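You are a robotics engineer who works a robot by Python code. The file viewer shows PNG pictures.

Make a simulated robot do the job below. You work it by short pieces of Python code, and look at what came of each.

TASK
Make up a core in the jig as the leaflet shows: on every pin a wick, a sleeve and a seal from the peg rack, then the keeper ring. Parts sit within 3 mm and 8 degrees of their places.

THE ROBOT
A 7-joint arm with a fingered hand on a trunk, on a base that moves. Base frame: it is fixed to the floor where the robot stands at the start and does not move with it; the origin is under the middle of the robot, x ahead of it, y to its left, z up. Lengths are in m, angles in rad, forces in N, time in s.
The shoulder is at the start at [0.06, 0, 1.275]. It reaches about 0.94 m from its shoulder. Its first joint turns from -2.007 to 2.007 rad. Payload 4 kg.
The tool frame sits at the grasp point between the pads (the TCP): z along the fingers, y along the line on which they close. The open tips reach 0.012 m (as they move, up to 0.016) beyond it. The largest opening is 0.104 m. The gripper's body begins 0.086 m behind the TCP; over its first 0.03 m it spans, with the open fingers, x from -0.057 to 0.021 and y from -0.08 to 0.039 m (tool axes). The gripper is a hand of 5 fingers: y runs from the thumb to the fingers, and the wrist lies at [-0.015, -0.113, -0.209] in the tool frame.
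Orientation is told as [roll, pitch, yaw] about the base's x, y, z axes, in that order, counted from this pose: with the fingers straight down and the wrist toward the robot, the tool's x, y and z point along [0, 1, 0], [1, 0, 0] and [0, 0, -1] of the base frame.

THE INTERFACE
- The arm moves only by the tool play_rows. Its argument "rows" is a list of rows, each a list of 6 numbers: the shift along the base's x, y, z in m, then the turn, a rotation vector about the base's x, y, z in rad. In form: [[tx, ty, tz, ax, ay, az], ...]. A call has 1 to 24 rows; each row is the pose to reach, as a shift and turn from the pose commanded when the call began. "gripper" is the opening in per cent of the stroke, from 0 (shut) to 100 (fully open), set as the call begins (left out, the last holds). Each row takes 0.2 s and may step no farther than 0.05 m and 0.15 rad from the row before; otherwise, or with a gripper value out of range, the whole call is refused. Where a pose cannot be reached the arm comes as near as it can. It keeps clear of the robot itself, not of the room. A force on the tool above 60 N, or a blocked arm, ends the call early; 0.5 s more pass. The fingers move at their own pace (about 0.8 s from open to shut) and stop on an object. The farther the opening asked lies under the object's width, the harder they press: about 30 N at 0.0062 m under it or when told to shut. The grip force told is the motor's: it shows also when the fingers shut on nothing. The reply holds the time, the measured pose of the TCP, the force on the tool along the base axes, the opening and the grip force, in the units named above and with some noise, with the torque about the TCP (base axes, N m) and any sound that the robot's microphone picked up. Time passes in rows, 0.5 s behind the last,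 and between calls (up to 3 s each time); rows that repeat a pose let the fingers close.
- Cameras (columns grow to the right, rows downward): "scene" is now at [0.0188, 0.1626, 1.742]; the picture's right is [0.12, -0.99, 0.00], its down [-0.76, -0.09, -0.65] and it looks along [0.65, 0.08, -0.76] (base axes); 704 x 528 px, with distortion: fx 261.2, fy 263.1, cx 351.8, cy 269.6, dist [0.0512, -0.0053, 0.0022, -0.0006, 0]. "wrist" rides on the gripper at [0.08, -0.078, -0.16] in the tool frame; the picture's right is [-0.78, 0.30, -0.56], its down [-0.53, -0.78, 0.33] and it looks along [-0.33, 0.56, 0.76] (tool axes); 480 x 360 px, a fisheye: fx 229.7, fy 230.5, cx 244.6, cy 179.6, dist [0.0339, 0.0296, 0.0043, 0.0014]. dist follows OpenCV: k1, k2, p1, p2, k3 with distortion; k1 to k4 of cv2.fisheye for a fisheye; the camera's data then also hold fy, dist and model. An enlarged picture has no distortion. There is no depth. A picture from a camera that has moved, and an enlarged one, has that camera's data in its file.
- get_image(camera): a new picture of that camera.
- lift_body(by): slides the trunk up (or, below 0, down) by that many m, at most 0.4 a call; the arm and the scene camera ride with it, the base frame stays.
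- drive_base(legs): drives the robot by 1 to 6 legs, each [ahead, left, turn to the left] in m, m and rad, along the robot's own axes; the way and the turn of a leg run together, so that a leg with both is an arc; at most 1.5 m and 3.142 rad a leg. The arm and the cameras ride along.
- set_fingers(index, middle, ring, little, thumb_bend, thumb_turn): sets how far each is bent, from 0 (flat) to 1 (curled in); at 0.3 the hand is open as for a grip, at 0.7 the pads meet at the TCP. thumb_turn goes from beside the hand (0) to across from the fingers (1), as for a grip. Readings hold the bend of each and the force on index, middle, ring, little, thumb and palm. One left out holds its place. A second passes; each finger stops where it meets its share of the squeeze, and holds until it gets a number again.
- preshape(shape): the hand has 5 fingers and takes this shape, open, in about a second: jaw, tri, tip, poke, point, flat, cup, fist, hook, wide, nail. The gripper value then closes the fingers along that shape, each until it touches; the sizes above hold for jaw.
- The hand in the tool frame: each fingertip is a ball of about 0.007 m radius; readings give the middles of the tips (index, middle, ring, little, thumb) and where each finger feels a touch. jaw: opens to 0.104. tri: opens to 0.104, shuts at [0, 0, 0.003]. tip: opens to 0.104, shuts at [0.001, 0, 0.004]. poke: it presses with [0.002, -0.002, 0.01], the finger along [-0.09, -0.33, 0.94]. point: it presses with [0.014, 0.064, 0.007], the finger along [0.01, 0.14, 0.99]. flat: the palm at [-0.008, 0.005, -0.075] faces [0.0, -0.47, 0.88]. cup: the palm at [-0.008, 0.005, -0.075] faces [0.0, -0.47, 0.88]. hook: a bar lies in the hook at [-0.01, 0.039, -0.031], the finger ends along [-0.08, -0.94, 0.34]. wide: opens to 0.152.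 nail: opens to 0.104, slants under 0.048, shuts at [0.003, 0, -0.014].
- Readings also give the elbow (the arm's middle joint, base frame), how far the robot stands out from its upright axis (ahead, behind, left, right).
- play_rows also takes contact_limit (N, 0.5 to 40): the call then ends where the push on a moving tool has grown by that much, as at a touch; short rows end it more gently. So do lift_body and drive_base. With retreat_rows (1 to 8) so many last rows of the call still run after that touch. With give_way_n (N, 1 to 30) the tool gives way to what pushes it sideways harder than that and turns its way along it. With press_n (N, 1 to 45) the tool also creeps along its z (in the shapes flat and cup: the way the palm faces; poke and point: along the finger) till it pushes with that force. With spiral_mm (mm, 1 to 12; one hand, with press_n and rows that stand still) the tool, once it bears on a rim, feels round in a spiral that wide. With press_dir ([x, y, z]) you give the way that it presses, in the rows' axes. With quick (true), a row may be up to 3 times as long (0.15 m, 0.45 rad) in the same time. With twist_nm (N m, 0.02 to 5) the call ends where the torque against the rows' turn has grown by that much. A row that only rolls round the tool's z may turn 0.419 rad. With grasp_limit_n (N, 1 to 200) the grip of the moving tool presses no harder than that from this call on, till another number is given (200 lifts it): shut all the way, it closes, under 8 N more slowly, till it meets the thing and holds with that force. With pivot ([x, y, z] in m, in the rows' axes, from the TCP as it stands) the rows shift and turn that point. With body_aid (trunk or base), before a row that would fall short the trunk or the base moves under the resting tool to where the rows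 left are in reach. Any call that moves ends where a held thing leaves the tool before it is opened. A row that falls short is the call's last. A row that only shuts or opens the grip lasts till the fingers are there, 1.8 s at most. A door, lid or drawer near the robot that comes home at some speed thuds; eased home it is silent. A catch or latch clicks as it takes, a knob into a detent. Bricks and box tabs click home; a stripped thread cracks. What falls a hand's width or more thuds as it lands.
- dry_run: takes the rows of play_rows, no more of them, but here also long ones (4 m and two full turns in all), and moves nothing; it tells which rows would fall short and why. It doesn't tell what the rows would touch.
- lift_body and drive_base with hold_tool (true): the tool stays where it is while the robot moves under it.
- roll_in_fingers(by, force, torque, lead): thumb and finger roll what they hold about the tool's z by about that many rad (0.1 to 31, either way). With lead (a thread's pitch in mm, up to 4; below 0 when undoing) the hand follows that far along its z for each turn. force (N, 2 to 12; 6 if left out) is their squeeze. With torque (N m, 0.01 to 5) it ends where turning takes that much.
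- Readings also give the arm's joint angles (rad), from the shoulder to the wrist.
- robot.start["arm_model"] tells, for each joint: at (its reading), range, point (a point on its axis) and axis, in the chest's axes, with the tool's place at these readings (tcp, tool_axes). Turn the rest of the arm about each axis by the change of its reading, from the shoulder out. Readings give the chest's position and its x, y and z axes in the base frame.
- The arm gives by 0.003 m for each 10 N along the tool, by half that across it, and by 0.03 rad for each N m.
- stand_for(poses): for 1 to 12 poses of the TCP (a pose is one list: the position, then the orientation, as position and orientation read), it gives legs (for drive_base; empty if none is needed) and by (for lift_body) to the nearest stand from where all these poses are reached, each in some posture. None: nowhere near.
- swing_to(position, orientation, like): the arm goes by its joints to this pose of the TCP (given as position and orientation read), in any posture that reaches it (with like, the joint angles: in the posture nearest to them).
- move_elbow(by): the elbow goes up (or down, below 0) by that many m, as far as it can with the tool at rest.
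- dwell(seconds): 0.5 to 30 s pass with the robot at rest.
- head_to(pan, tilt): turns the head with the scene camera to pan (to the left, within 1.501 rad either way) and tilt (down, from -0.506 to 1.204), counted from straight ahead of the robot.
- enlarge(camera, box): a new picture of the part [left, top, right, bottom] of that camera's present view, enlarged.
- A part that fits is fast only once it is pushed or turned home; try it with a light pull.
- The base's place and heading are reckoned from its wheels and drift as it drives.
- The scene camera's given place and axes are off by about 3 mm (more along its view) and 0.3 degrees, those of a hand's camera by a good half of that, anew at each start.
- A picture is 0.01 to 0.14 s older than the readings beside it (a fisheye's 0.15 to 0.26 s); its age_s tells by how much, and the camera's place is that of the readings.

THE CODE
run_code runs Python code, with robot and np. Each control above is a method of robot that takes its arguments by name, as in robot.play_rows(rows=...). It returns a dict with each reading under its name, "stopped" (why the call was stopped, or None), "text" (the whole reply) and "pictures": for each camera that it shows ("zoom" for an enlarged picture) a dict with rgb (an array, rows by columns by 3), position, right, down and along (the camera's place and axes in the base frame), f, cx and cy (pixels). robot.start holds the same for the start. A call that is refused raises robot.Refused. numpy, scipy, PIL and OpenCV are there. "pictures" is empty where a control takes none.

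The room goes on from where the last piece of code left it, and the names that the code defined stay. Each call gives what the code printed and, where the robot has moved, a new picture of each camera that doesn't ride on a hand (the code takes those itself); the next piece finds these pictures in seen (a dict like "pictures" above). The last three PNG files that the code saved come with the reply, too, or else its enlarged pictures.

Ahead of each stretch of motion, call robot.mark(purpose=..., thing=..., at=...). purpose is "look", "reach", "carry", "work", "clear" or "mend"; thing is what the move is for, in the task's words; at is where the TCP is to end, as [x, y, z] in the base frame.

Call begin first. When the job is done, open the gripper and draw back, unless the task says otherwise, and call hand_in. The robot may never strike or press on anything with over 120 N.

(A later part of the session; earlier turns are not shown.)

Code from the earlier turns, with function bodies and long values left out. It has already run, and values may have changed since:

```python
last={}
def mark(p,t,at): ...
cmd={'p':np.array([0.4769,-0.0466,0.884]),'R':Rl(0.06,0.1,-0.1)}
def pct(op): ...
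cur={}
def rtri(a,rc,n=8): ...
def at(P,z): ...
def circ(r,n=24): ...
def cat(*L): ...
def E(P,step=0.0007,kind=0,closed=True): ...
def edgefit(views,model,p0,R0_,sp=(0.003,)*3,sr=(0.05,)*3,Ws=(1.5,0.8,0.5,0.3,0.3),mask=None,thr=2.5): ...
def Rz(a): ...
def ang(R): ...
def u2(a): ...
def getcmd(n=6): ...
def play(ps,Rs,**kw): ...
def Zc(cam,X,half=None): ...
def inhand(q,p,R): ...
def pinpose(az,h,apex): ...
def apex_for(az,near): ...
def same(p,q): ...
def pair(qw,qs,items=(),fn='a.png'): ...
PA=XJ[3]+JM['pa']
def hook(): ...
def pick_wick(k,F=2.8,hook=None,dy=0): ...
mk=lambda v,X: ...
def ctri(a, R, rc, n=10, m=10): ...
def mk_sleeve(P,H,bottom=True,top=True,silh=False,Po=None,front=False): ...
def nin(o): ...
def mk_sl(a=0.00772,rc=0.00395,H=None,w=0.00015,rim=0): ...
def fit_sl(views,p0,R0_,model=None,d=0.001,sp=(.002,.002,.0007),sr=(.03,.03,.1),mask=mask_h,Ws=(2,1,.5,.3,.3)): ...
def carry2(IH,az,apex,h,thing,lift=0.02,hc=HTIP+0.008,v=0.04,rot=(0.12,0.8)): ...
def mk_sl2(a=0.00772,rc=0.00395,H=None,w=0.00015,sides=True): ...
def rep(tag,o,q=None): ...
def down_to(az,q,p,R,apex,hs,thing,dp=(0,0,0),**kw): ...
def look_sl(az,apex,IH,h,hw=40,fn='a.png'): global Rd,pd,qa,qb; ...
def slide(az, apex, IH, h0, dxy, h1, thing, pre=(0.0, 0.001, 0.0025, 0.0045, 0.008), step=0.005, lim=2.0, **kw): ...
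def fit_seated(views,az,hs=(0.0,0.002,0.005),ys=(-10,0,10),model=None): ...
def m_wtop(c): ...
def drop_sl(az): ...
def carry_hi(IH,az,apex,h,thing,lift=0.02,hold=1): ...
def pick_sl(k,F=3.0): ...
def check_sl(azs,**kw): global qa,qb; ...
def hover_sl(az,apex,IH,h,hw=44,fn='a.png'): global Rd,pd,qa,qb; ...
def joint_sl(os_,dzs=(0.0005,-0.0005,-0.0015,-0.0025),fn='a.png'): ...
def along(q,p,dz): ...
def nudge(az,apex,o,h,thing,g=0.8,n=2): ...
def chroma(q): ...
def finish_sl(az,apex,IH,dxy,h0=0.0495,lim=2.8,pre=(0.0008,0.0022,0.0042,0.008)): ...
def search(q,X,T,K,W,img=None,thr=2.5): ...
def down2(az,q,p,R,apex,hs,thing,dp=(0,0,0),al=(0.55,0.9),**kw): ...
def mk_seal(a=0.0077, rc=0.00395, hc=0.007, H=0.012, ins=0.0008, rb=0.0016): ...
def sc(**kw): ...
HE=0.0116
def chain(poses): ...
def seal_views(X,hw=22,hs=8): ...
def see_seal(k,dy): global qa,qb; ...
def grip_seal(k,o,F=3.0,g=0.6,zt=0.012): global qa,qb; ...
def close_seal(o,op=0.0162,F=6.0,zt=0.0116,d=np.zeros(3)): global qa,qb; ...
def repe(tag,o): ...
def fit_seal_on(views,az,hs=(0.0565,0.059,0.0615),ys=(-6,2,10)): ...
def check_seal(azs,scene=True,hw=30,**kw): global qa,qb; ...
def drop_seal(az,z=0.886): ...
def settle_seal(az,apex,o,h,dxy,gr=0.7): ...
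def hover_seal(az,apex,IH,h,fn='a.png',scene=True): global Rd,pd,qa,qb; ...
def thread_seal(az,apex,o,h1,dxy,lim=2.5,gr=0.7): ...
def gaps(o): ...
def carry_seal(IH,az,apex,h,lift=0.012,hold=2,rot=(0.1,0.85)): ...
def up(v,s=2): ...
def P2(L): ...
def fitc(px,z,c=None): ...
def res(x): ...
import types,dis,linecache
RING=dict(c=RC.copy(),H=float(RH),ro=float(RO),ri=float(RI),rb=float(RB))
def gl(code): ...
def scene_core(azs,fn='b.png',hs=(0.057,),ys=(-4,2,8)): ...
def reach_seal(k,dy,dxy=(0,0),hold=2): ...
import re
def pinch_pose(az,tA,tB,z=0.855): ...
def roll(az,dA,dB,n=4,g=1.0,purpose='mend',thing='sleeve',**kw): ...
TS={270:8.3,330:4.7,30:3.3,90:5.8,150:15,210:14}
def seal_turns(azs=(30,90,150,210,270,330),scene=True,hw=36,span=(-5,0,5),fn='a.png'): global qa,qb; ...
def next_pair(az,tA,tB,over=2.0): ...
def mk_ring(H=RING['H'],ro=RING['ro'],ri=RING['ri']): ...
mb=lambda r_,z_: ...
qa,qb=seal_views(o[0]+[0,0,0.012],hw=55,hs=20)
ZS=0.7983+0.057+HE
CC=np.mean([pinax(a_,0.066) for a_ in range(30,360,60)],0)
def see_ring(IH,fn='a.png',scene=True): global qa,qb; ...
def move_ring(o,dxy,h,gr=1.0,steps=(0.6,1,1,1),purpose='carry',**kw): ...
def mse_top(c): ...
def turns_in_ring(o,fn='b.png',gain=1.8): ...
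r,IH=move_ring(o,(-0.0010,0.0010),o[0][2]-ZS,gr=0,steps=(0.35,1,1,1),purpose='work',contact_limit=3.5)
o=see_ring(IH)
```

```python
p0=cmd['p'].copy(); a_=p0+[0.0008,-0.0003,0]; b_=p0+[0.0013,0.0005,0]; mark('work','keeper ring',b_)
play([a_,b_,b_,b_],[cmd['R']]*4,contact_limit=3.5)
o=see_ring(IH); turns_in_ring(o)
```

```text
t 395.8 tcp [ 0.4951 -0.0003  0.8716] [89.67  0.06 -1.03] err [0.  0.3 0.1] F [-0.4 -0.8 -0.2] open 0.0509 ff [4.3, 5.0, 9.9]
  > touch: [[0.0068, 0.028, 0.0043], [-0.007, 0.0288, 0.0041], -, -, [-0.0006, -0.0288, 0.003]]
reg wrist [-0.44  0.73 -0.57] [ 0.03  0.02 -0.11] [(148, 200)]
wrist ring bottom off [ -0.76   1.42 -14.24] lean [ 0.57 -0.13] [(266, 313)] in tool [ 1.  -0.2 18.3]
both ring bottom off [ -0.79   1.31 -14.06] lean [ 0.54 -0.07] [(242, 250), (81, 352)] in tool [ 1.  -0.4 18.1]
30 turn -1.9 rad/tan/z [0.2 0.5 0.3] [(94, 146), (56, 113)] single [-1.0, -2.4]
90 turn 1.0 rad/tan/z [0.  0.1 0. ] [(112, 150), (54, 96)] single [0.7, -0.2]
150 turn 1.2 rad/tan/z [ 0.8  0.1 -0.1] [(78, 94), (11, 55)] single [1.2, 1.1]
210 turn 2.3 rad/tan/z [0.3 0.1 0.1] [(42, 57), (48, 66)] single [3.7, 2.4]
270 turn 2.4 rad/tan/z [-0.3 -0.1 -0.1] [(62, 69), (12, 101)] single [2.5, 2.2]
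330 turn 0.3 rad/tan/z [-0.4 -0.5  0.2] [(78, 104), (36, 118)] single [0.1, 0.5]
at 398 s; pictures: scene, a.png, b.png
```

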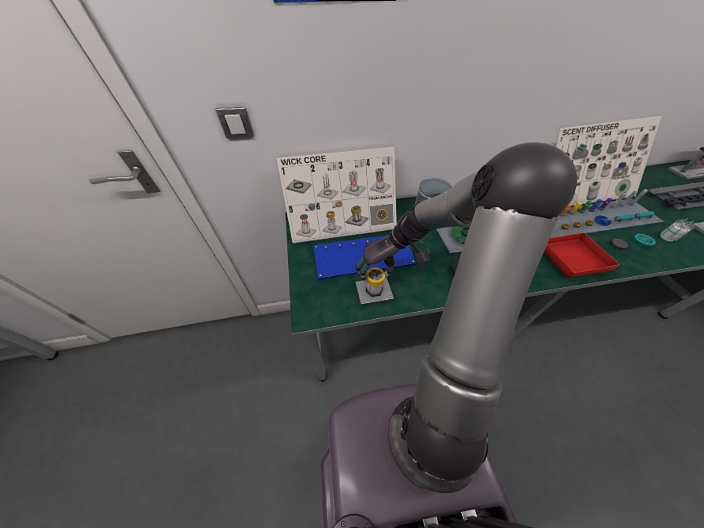

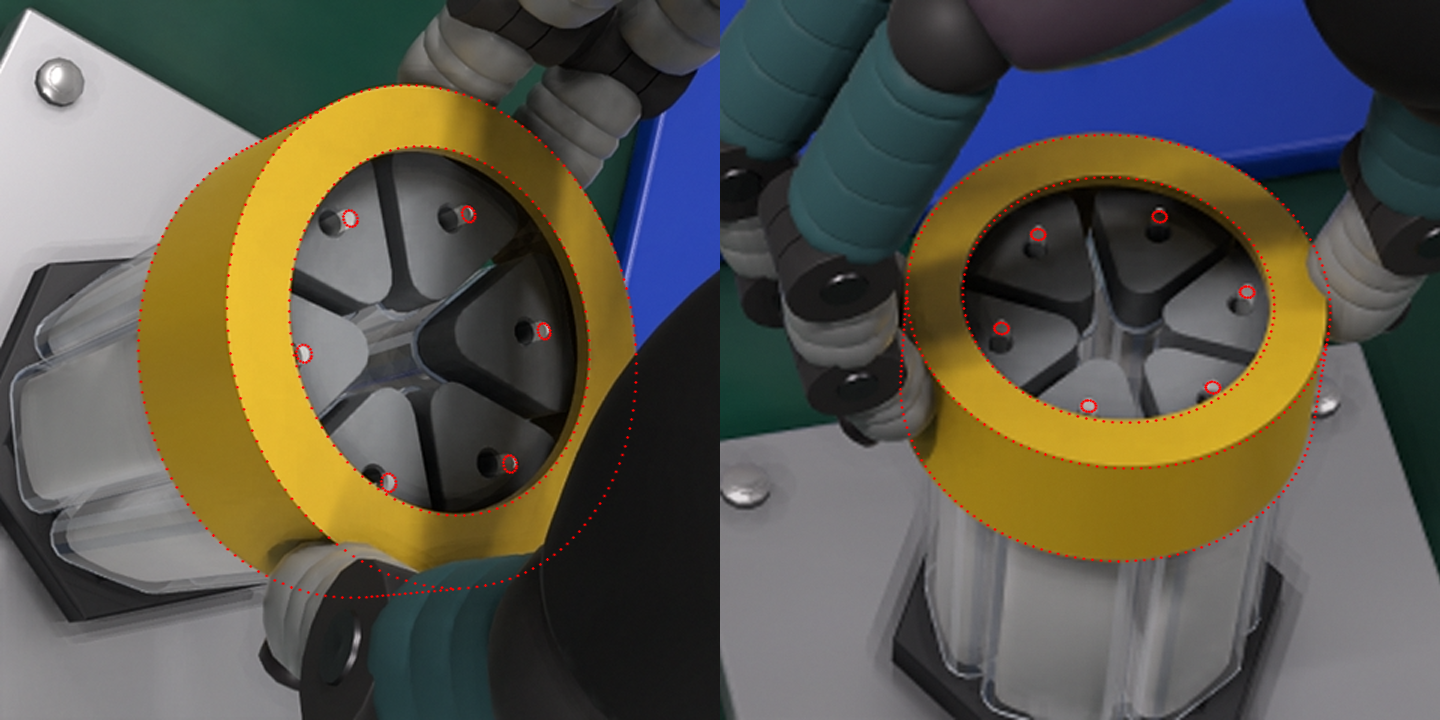

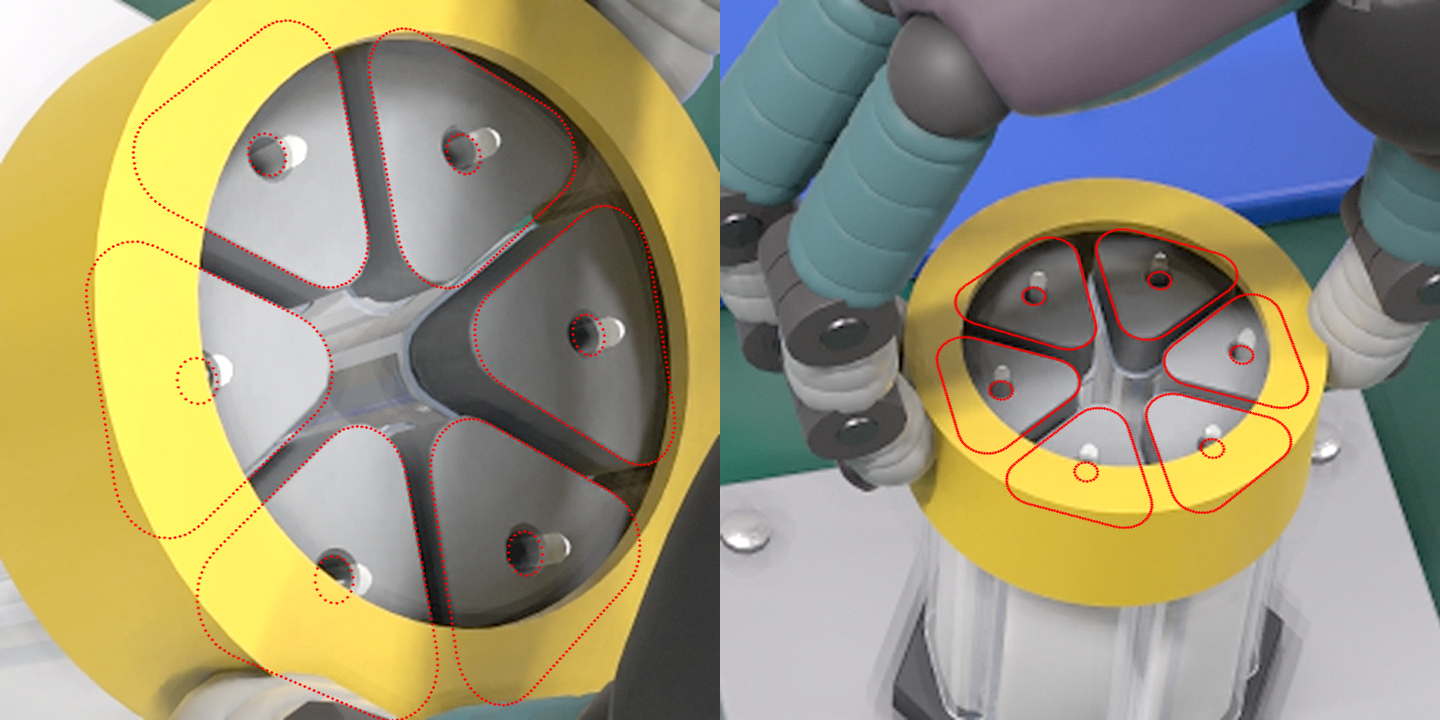

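```python
p0=cmd['p'].copy(); c0=np.r_[0.4950,-0.0020,p0[2]]
ps=[c0+[0,0,-z_/1000] for z_ in (0.3,2.0,3.6,4.6,5.4,6.2,7.0,7.8,8.6,9.4)]
mark('work','keeper ring',c0+[0,0,-0.006]); r=play(ps,[cmd['R']]*len(ps),contact_limit=7)
print(r['text'][:900])
o=see_ring(IH); turns_in_ring(o)
```

```text
STOPPED stopped in row 10: the force on the tool changed by as much as was asked; the commanded pose now lies on the row's line, as far along as the tool got
t 400.9 tcp [ 0.4935 -0.0009  0.8665] [89.67  0.17 -1.03] err [-1.2  0.8  0.9] F [0.2 0.1 0.8] open 0.0508 ff [4.9, 5.6, 10.2]
  > touch: [[0.0085, 0.0282, 0.0038], [-0.0073, 0.0282, 0.0033], -, -, [0.0001, -0.0289, 0.0028]]
time_s: 400.9
position: [0.6589, -0.2238, 0.8665]
orientation: [-0.018, 0.003, 2.153]
ft_force: [0.1, 0.2, 0.8]
torque: [-0.05, -0.01, 0.04]
opening: 0.0508
finger_force: 10.3
shape: tri
bend: [0.5, 0.51, 1.0, 1.0, 0.51, 1.0]
finger forces: [4.9, 5.6, 0.0, 0.0, 10.2, 0.1]
fingertips: [[0.0078, 0.0336, 0.004], [-0.0095, 0.0326, 0.0031], [-0.0255, -0.0046, -0.0669], [-0.0371, -0.0062, -0.0696], [0.0002, -0.0341, 0.0026]]
touch: [[0.0085, 0.0282, 0.0038], [-0.0073, 0.0282, 0.0033], -, -, [0.0001, -0.0289, 0.0028]]
joint angles: [0.44, 0.674, 0.244, 1.721, -2.559, -0.99, 0.953]
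elbow: [0.5175, -0.4283, 1.3303]
joints allow a turn about the tool's z of: [1.047, -4.363]
trunk travel left (down, up): [-0.634, 0.356]
robot x, y, heading: [0.2479, -0.4969, 0.588]
stands out: [0.56, 0.276, 0.276, 0.276]
chest position: [0.2504, -0.4957, 1.0533]
chest axes: [[0.8311, 0.5561, -0.0014], [-0.5561, 0.8
reg wrist [-0.58  0.23  0.22] [ 0.03  0.03 -0.11] [(149, 197)]
wrist ring bottom off [ -1.28  -0.16 -18.99] lean [0.06 0.05] [(274, 313)] in tool [ 1.  -0.2 17.9]
both ring bottom off [ -1.03   0.13 -19.32] lean [-0.06 -0.2 ] [(212, 251), (240, 350)] in tool [ 0.8  0.1 18.2]
30 turn -1.2 rad/tan/z [0.5 0.  0.1] [(66, 95), (53, 95)] single [-1.4, -0.6]
90 turn -0.2 rad/tan/z [ 0.3 -0.4 -0. ] [(73, 100), (79, 96)] single [-0.1, -0.5]
150 turn 1.0 rad/tan/z [-0.  -0.3 -0.1] [(93, 102), (59, 97)] single [0.8, 2.1]
210 turn 2.9 rad/tan/z [-0.3  0.2 -0. ] [(95, 99), (83, 100)] single [3.0, 2.7]
270 turn 3.0 rad/tan/z [ 0.1  0.2 -0.1] [(86, 95), (77, 100)] single [2.9, 3.0]
330 turn 2.2 rad/tan/z [ 0.3 -0.1  0.1] [(85, 95), (57, 96)] single [2.3, 2.1]
at 401 s; pictures: scene, a.png, b.png
```

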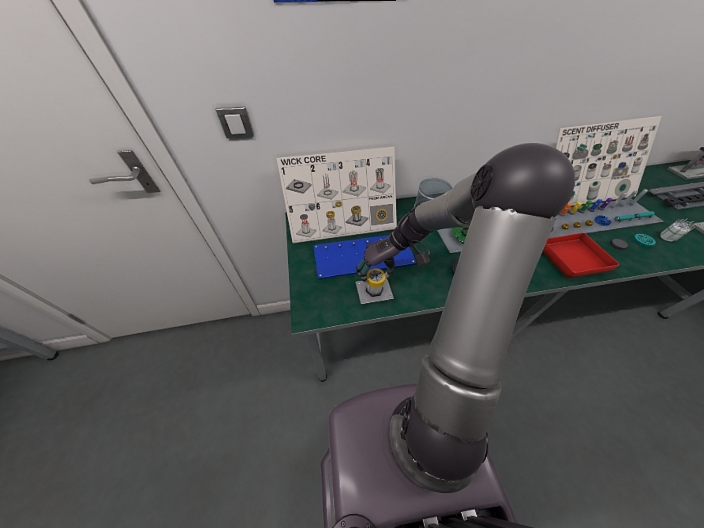

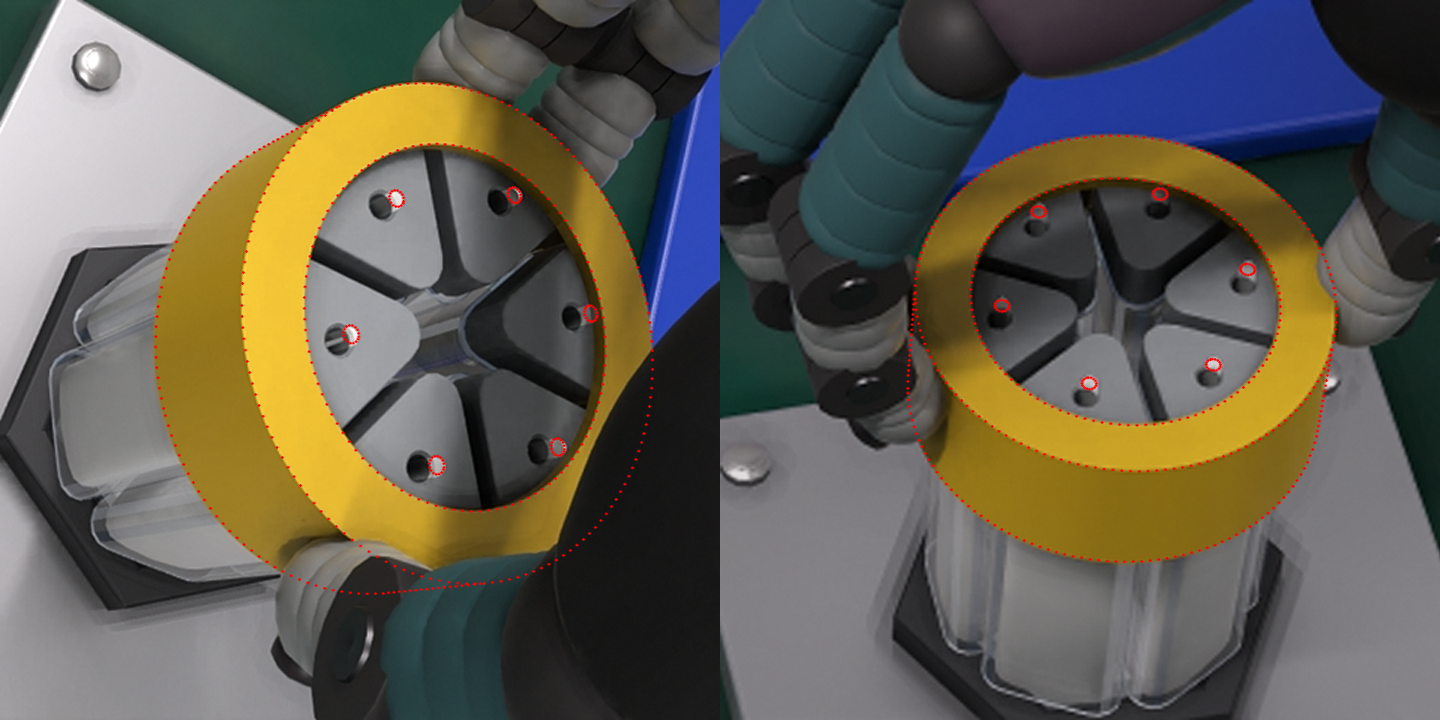

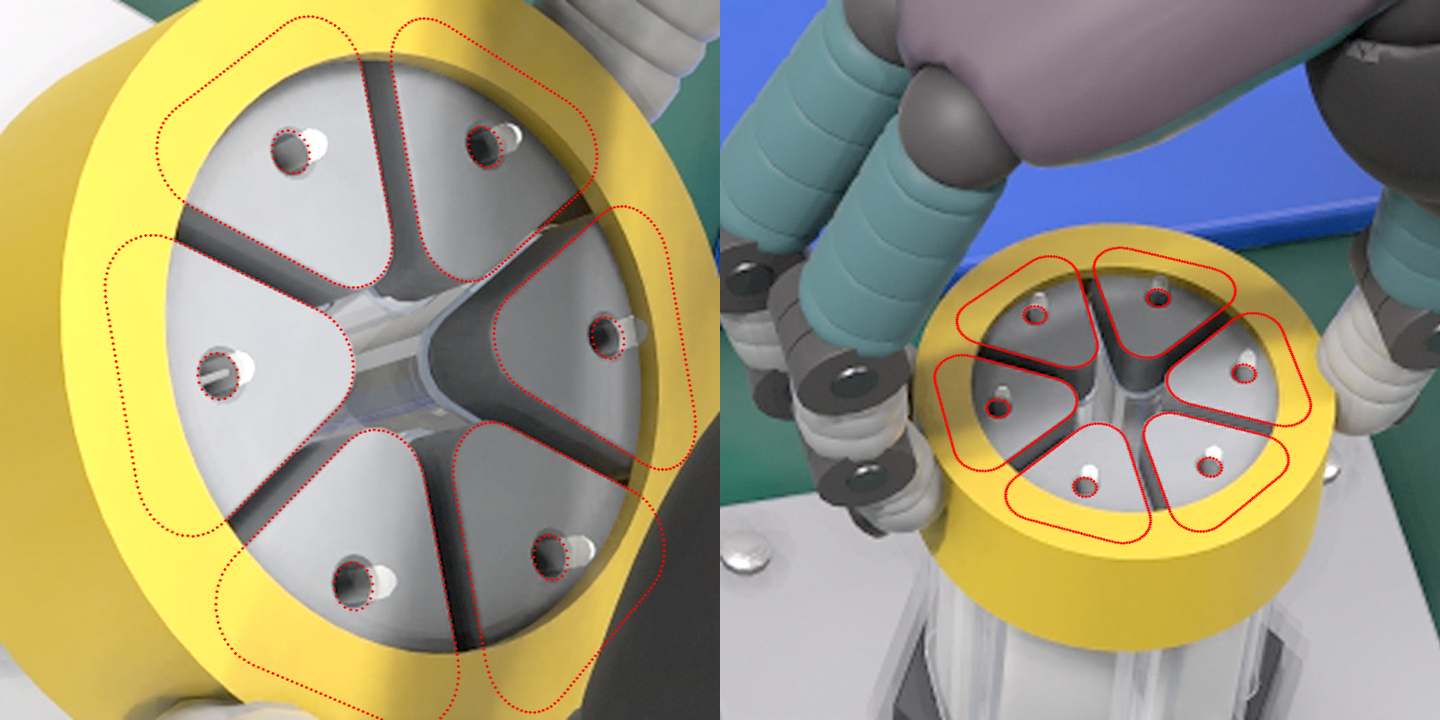

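```python
print(r['text'][880:])
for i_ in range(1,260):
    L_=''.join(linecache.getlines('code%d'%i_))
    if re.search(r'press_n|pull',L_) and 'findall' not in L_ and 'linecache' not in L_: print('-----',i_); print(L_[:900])
```

```text
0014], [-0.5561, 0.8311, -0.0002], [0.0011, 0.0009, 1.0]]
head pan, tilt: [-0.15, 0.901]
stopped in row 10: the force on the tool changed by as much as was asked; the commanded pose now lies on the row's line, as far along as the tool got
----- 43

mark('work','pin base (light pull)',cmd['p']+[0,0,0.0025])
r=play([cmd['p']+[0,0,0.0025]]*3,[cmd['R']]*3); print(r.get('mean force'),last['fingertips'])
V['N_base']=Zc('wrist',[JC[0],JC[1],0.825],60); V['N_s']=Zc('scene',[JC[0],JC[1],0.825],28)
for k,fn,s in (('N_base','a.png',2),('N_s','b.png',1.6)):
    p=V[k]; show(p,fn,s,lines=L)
at 401 s; pictures: none, as the robot has not moved
```

```python
o_seat=o; p_seat=cmd['p'].copy(); t_=p_seat+[0,0,0.0025]
mark('work','keeper ring',t_); r=play([t_]*4,[cmd['R']]*4); print(r.get('mean force'),[last['fingertips'][i] for i in (0,1,4)])
o=see_ring(IH)
```

```text
t 401.8 tcp [ 0.4944 -0.0028  0.8673] [89.67  0.06 -1.03] err [-0.3 -1.2 -0.8] F [ 0.3  0.  -0.2] open 0.0508 ff [4.8, 5.4, 10.0]
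  > touch: [[0.0069, 0.0277, 0.004], [-0.0072, 0.0273, 0.0048], -, -, [0.0001, -0.0293, 0.0035]]
[0.21, 0.15, -0.19] [[0.0078, 0.0336, 0.004], [-0.0095, 0.0326, 0.0031], [0.0002, -0.0341, 0.0026]]
reg wrist [-0.28 -0.44 -0.46] [ 0.03  0.02 -0.11] [(153, 199)]
wrist ring bottom off [ -1.06  -0.85 -17.37] lean [ 0.32 -0.11] [(267, 313)] in tool [ 1.1 -0.2 18.1]
both ring bottom off [ -1.06  -0.84 -17.37] lean [ 0.38 -0.19] [(241, 250), (263, 351)] in tool [ 1.1 -0.2 18.1]
at 402 s; pictures: scene, a.png
```

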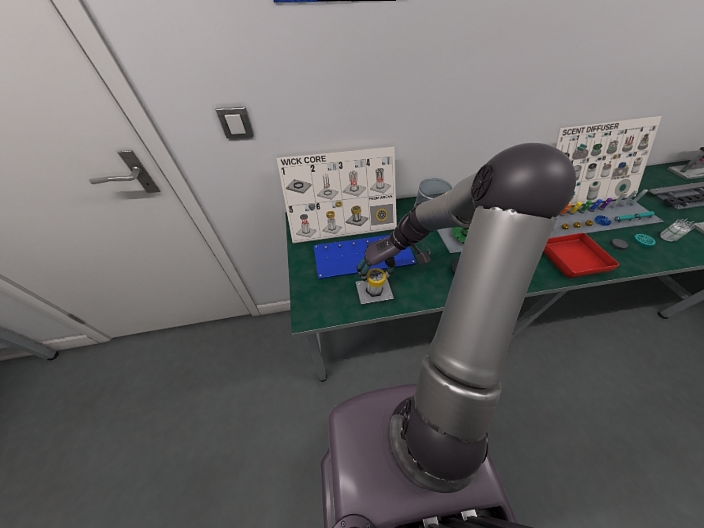

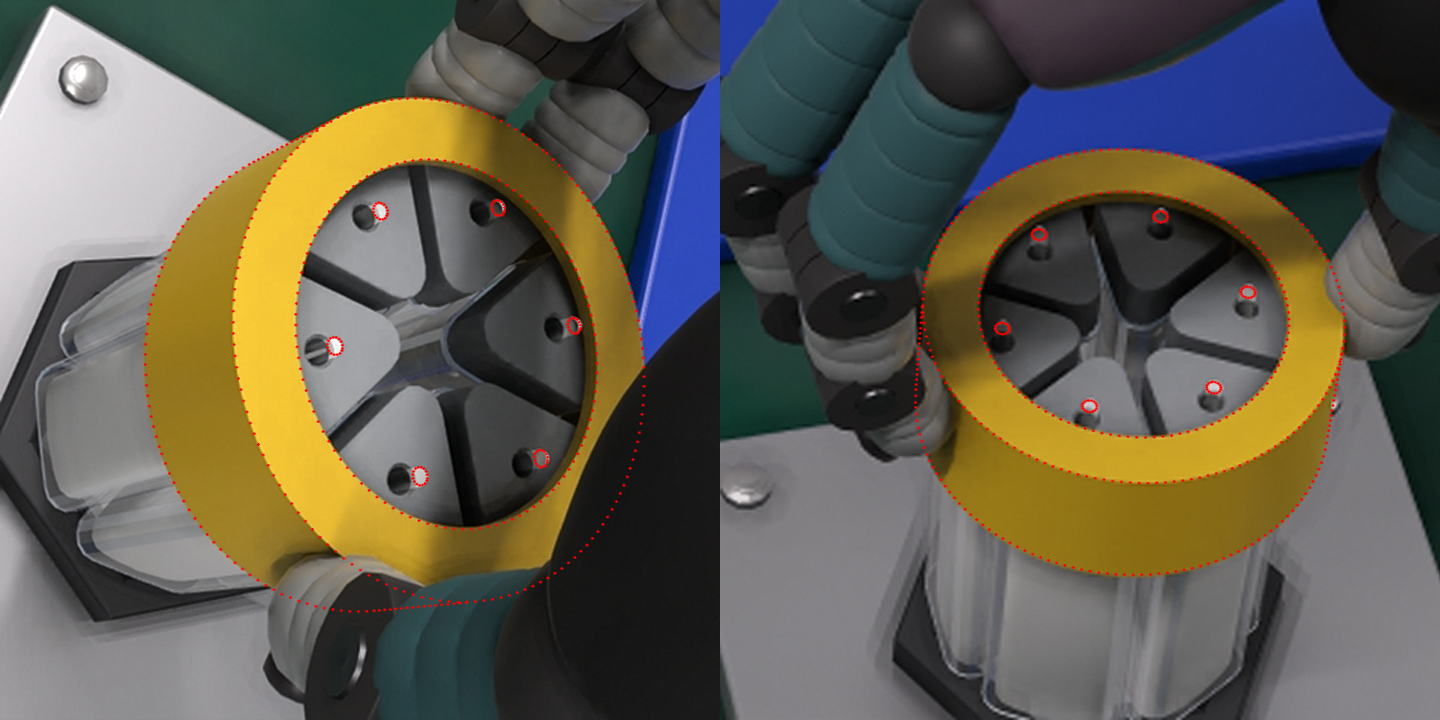

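```python
p0=cmd['p'].copy(); zc=p0[2]-(o[0][2]-ZS)  # commanded z at which the ring's bottom is level with the seal tops
c0=np.r_[0.4947,-0.0024,0]
ps=[c0+[0.0004,0.0005,zc+h_/1000] for h_ in (-14,-8,-3.5)]+[c0+[0,0,zc+h_/1000] for h_ in (-3,-6,-11,-15,-16.5,-16.5,-16.5)]
mark('mend','keeper ring',ps[-1]); r=play(ps,[cmd['R']]*len(ps),gripper=pct(0.040),grasp_limit_n=20,contact_limit=5)
o=see_ring(IH); IH=inhand(qa,o[0],o[1])
```

```text
t 404.1 tcp [ 0.4953 -0.0022  0.8686] [89.67  0.06 -1.03] err [ 0.6  0.2 -0.4] F [-0.2  0.5  0. ] open 0.0475 ff [10.4, 10.6, 19.7]
  > touch: [[0.0069, 0.0288, 0.0037], [-0.0074, 0.028, 0.0042], -, -, [0.0009, -0.0291, 0.0031]]
reg wrist [-0.7   0.05  0.65] [ 0.04  0.03 -0.11] [(145, 196)]
wrist ring bottom off [ -1.17  -1.16 -15.62] lean [-1.5  -0.04] [(252, 304)] in tool [ 0.8 -0.3 18.3]
both ring bottom off [ -1.1   -0.96 -15.9 ] lean [-1.39 -0.26] [(233, 244), (251, 343)] in tool [ 0.7 -0.1 18.6]
at 404 s; pictures: scene, a.png
```

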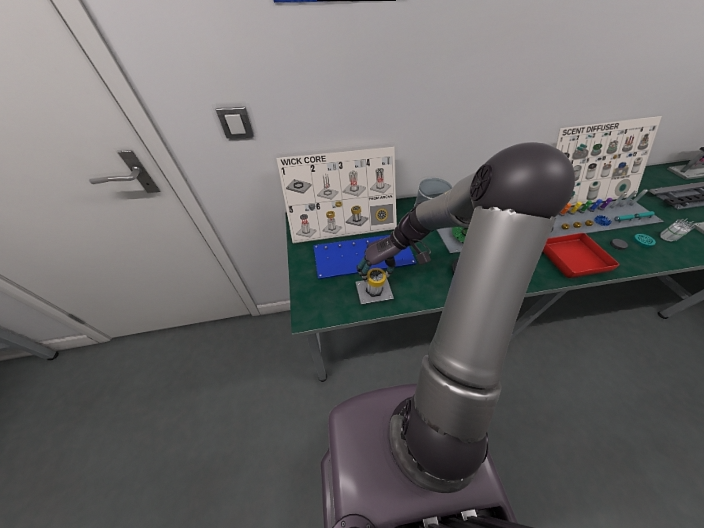

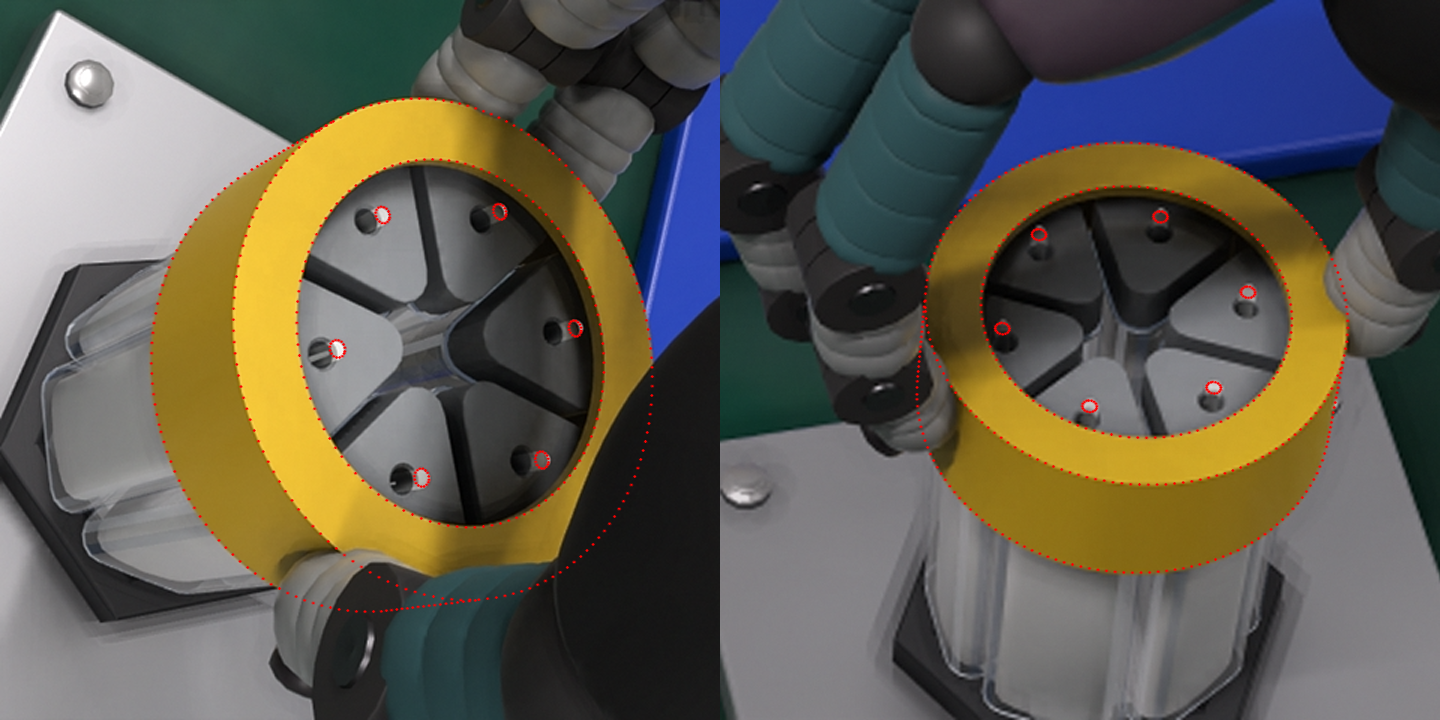

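```python
r,IH=move_ring(o,(0.0008,0.0007),-0.0177,gr=0.9,purpose='work')
o=see_ring(IH); turns_in_ring(o)
```

```text
t 404.9 tcp [ 0.4955 -0.0029  0.8682] [89.67  0.4   0.  ] err [-0.4 -1.3  1. ] F [-0.5  0.1 -0.4] open 0.0475 ff [10.3, 10.6, 19.7]
  > touch: [[0.007, 0.0294, 0.0041], [-0.0071, 0.0281, 0.0048], -, -, [0.0007, -0.0295, 0.0028]]
reg wrist [-0.45  0.01  0.22] [ 0.03  0.03 -0.11] [(153, 195)]
wrist ring bottom off [ -0.16  -0.56 -17.79] lean [-0.26  0.25] [(257, 305)] in tool [ 0.8 -0.4 18.3]
both ring bottom off [ -0.01  -0.26 -18.36] lean [-0.24  0.12] [(199, 243), (240, 347)] in tool [ 0.7 -0.1 18.8]
30 turn 0.5 rad/tan/z [ 0.3 -0.1  0.1] [(73, 103), (54, 102)] single [1.6, 0.4]
90 turn 1.0 rad/tan/z [ 0.  -0.2 -0.1] [(88, 103), (80, 95)] single [1.5, 0.7]
150 turn 0.6 rad/tan/z [ 0.  -0.2 -0. ] [(85, 98), (55, 82)] single [0.5, 1.0]
210 turn 2.8 rad/tan/z [ 0.1  0.2 -0. ] [(78, 89), (77, 93)] single [2.6, 2.6]
270 turn 2.8 rad/tan/z [ 0.4  0.  -0.1] [(84, 94), (81, 101)] single [2.9, 2.6]
330 turn 2.5 rad/tan/z [ 0.2 -0.2 -0. ] [(84, 101), (54, 104)] single [2.5, 2.5]
at 405 s; pictures: scene, a.png, b.png
```

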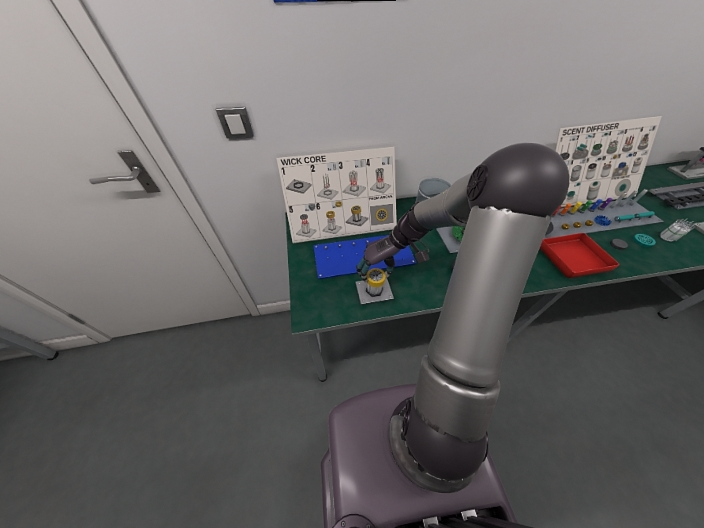

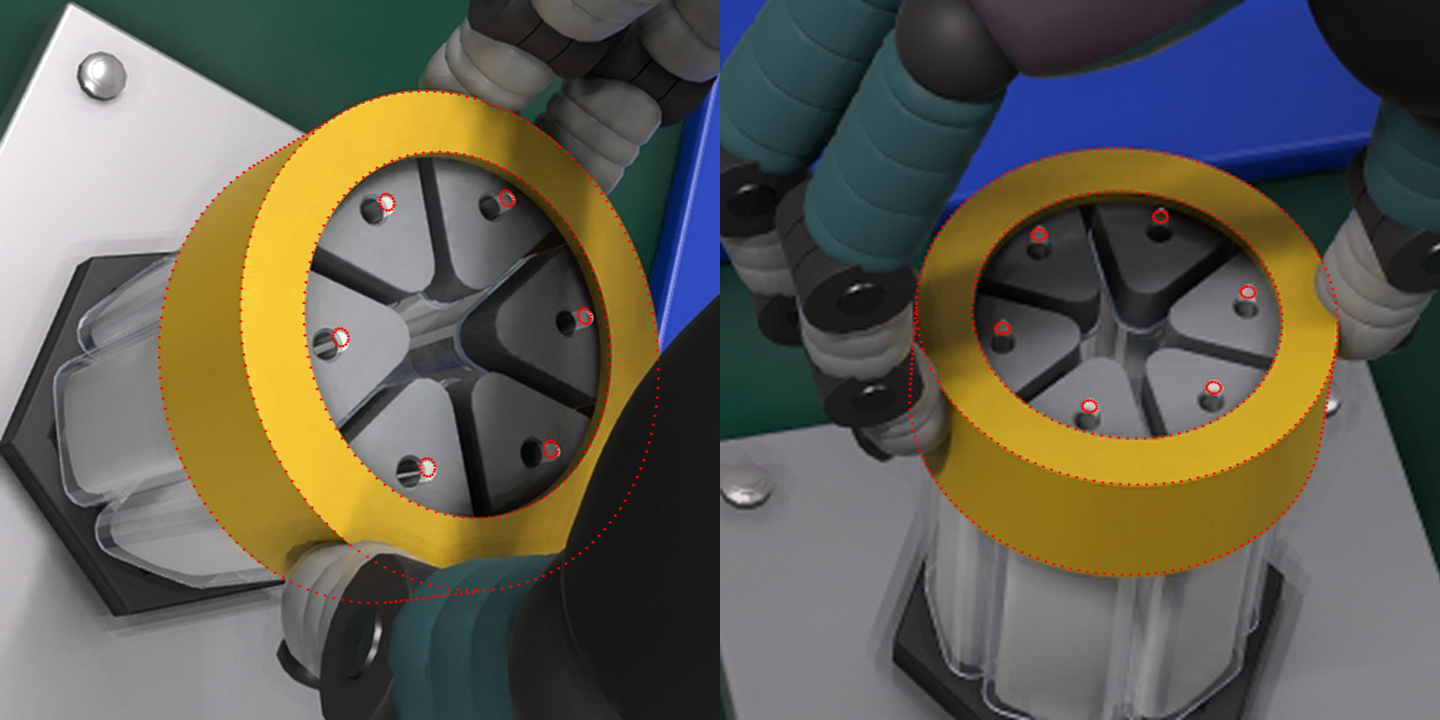

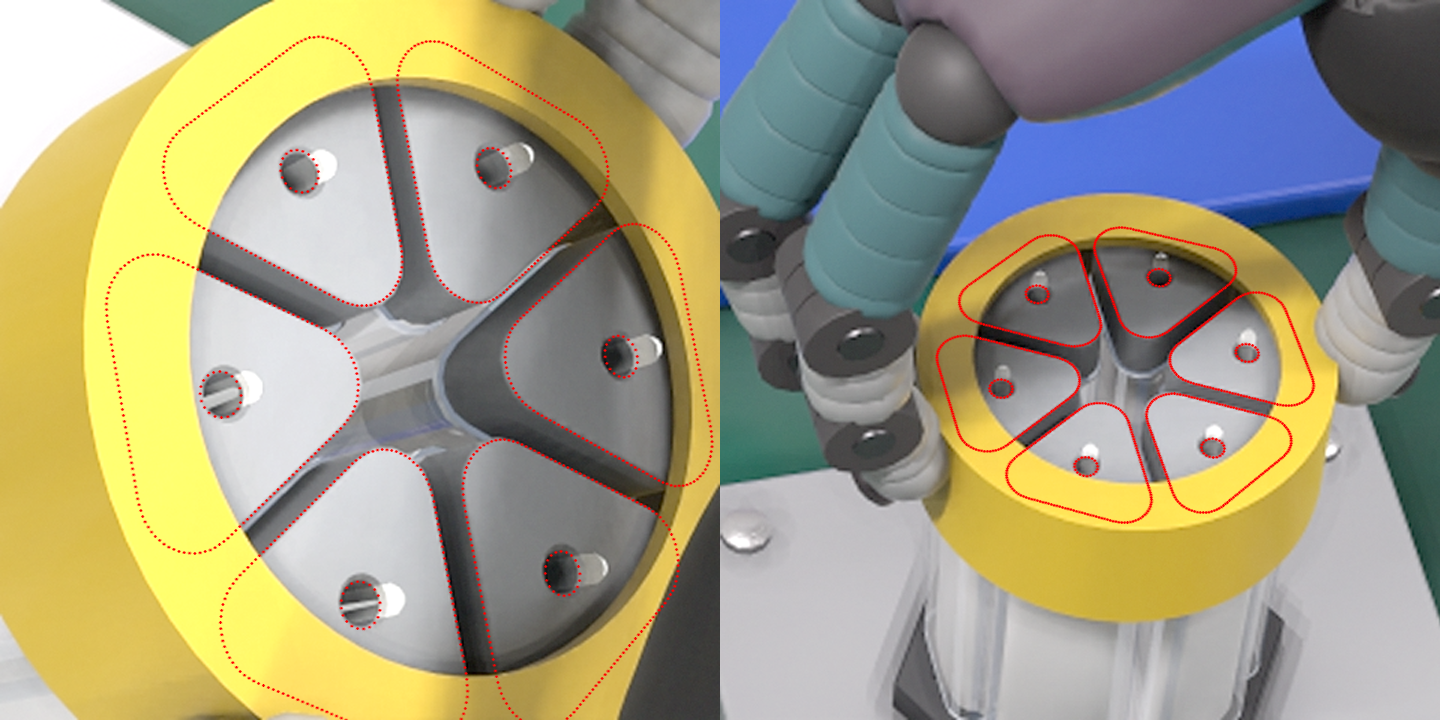

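```python
t_=cmd['p']+[0,0,-0.001]; mark('work','keeper ring',t_+[0,0,-0.001])
r=play([t_]*7,[cmd['R']]*7,press_n=15,press_dir=[0,0,-1])
print('\n'.join(r['text'].split('\n')[-4:]),r.get('mean force'),r['ft_force'])
pc=getcmd(12); print(pc,cmd['p'],cur['p']); cmd['p']=pc
sv=cmd['p'].copy(); cmd['p']=cur['p'].copy(); o=see_ring(IH); turns_in_ring(o); cmd['p']=sv
```

```text
t 406.5 tcp [ 0.4969 -0.001   0.8653] [89.61  0.23 -0.23] err [ 1.   0.6 -0.9] F [-0.8 -0.1 14.9] open 0.0476 ff [11.2, 11.9, 21.5]
  > touch: [[0.0074, 0.0279, 0.0037], [-0.0076, 0.0284, 0.0041], -, -, [0.0006, -0.029, 0.0029]]
stands out: [0.565, 0.276, 0.276, 0.276]
chest position: [0.25, -0.4968, 1.0528]
chest axes: [[0.8311, 0.5562, -0.0005], [-0.5562, 0.8311, -0.0002], [0.0003, 0.0004, 1.0]]
head pan, tilt: [-0.15, 0.901] [-0.64, -0.56, 14.93] [-0.7, -0.6, 14.4]
[ 0.4958 -0.0019  0.8588] [ 0.4959 -0.0016  0.8662] [ 0.4969 -0.001   0.8653]
reg wrist [-1.25 -0.02 -0.53] [ 0.03  0.02 -0.12] [(153, 194)]
wrist ring bottom off [ -0.02  -0.09 -19.04] lean [0.31 0.23] [(270, 309)] in tool [ 0.9 -0.5 16.9]
both ring bottom off [  0.08   0.04 -19.23] lean [0.23 0.13] [(244, 247), (274, 349)] in tool [ 0.8 -0.4 17.1]
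30 turn 0.6 rad/tan/z [ 0.8 -0.1  0.1] [(73, 99), (52, 99)] single [1.3, 0.8]
90 turn 1.1 rad/tan/z [ 0.3 -0.3  0. ] [(90, 101), (81, 97)] single [1.8, 1.0]
150 turn 0.6 rad/tan/z [-0.2 -0.5  0.1] [(80, 98), (50, 93)] single [0.6, 1.2]
210 turn 2.8 rad/tan/z [-0.3  0.3  0. ] [(72, 94), (81, 95)] single [3.6, 2.8]
270 turn 3.1 rad/tan/z [ 0.1  0.5 -0.1] [(92, 95), (49, 100)] single [3.1, 2.8]
330 turn 2.5 rad/tan/z [0.5 0.1 0.3] [(91, 99), (70, 99)] single [2.4, 2.6]
at 407 s; pictures: scene, a.png, b.png
```

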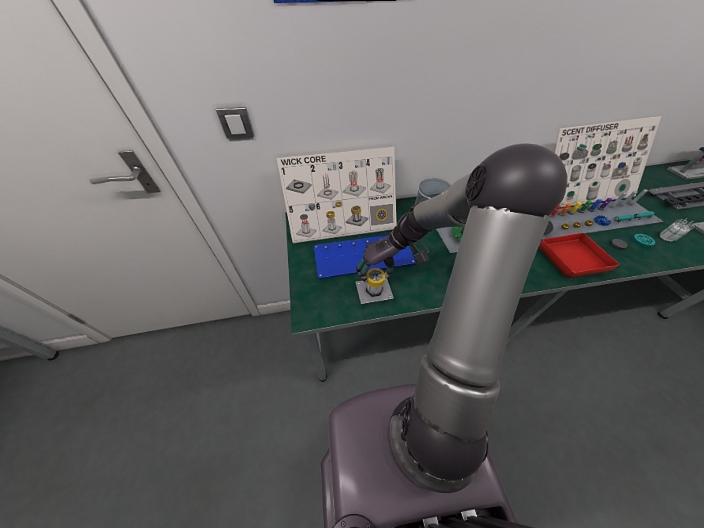

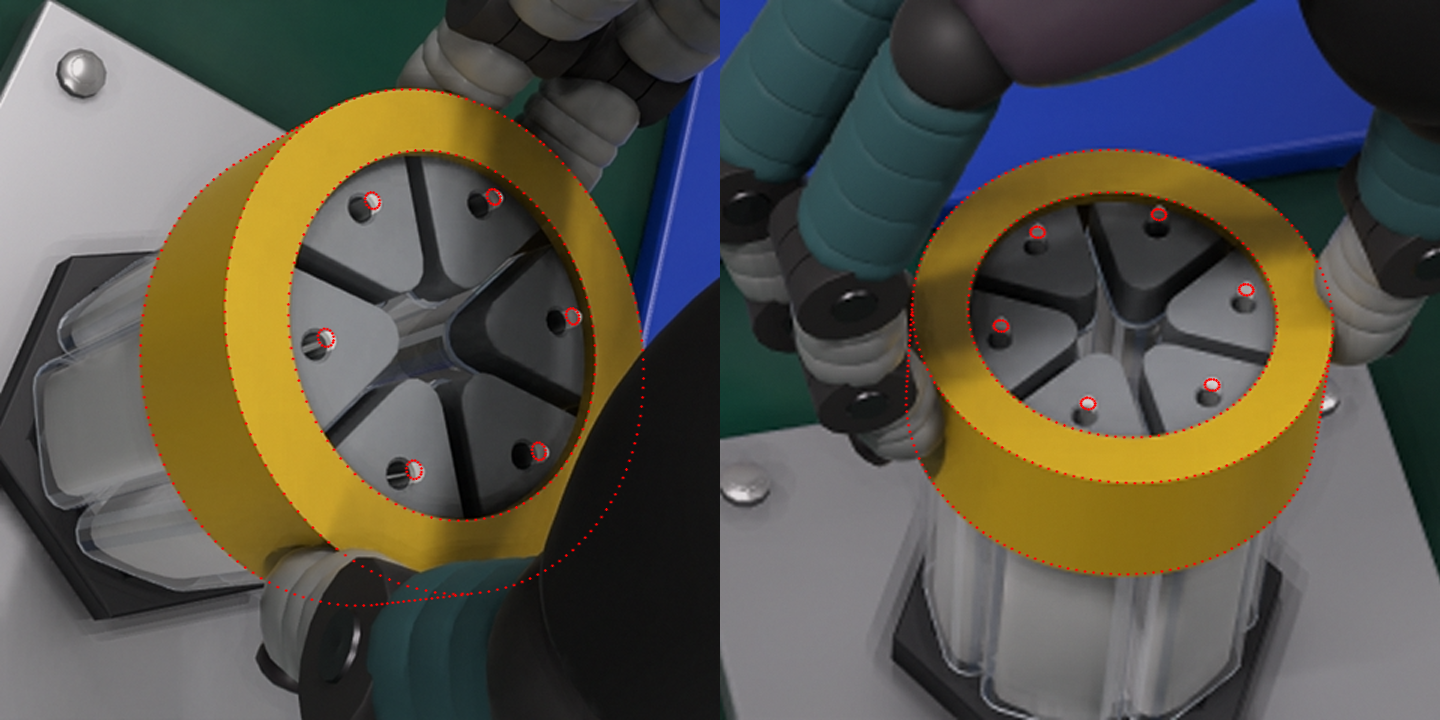

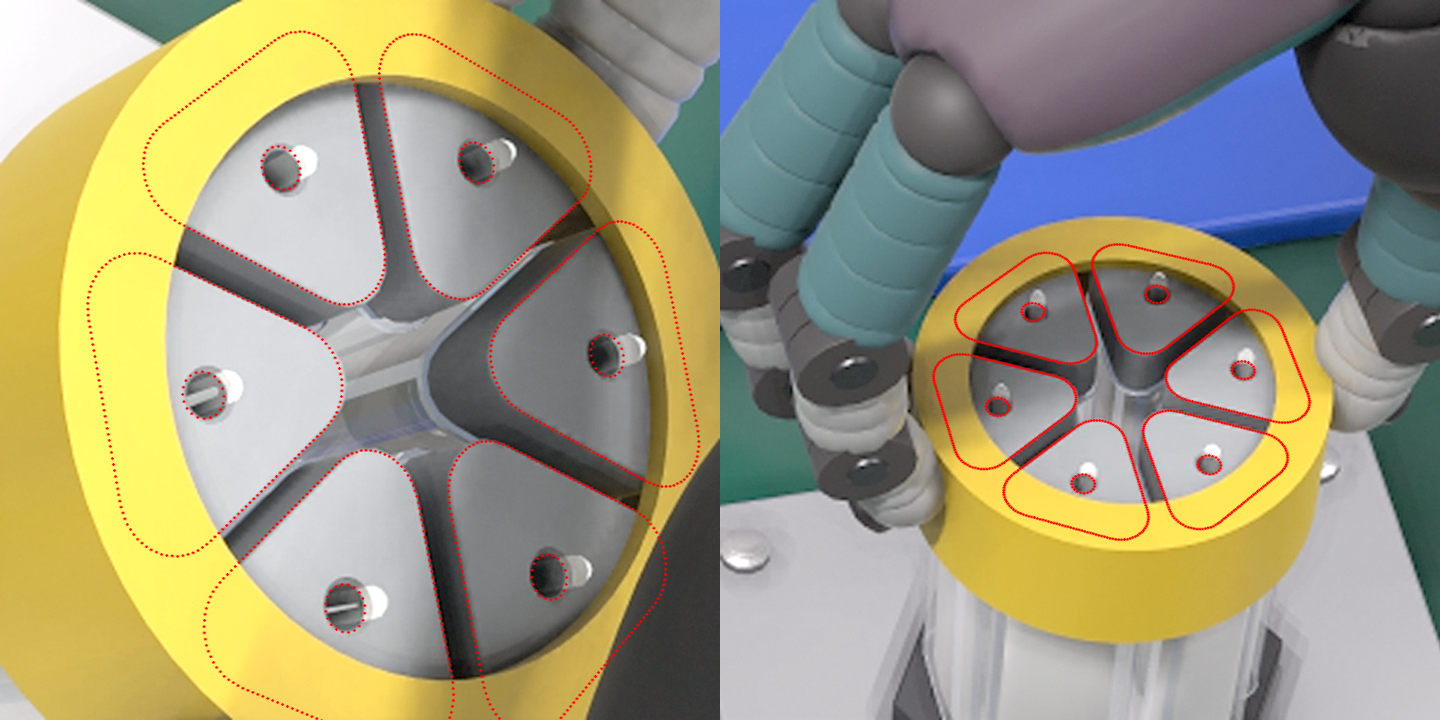

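```python
p0=cmd['p'].copy(); t_=np.r_[p0[:2],0.8657]; mark('work','keeper ring',t_+[0,0,0.0025])
r=play([p0+(t_-p0)*0.6,t_],[cmd['R']]*2)
r=play([t_+[0,0,z_/1000] for z_ in (0.7,1.4,2.1,2.8,2.8,2.8)],[cmd['R']]*6,contact_limit=2); print(r.get('mean force'),r['ft_force'])
o=see_ring(IH)
```

```text
t 407.2 tcp [ 0.4961 -0.0038  0.8658] [89.61  0.34 -0.06] err [ 0.3 -2.   0.1] F [-0.3 -0.5  2.4] open 0.0475 ff [11.1, 11.4, 20.7]
  > touch: [[0.0077, 0.0279, 0.0031], [-0.0073, 0.028, 0.0037], -, -, [-0.0005, -0.0289, 0.003]]
t 408.6 tcp [ 0.4963 -0.0015  0.8679] [89.67  0.4   0.  ] err [ 0.6  0.4 -0.6] F [-0.1 -0.2 -0.4] open 0.0477 ff [10.0, 9.4, 19.6]
  > touch: [[0.0069, 0.0287, 0.0034], [-0.0083, 0.0281, 0.0042], -, -, [0.0004, -0.0289, 0.0032]]
[0.07, -0.25, -0.37] [-0.3, 0.3, -0.9]
reg wrist [-0.64  0.23 -0.68] [ 0.03  0.03 -0.11] [(155, 195)]
wrist ring bottom off [ -0.1   -0.52 -17.22] lean [-0.17  0.31] [(254, 304)] in tool [ 0.4 -0.3 18.1]
both ring bottom off [  0.2   -0.15 -17.68] lean [-0.35  0.04] [(205, 248), (166, 337)] in tool [ 0.1  0.1 18.6]
at 409 s; pictures: scene, a.png
```

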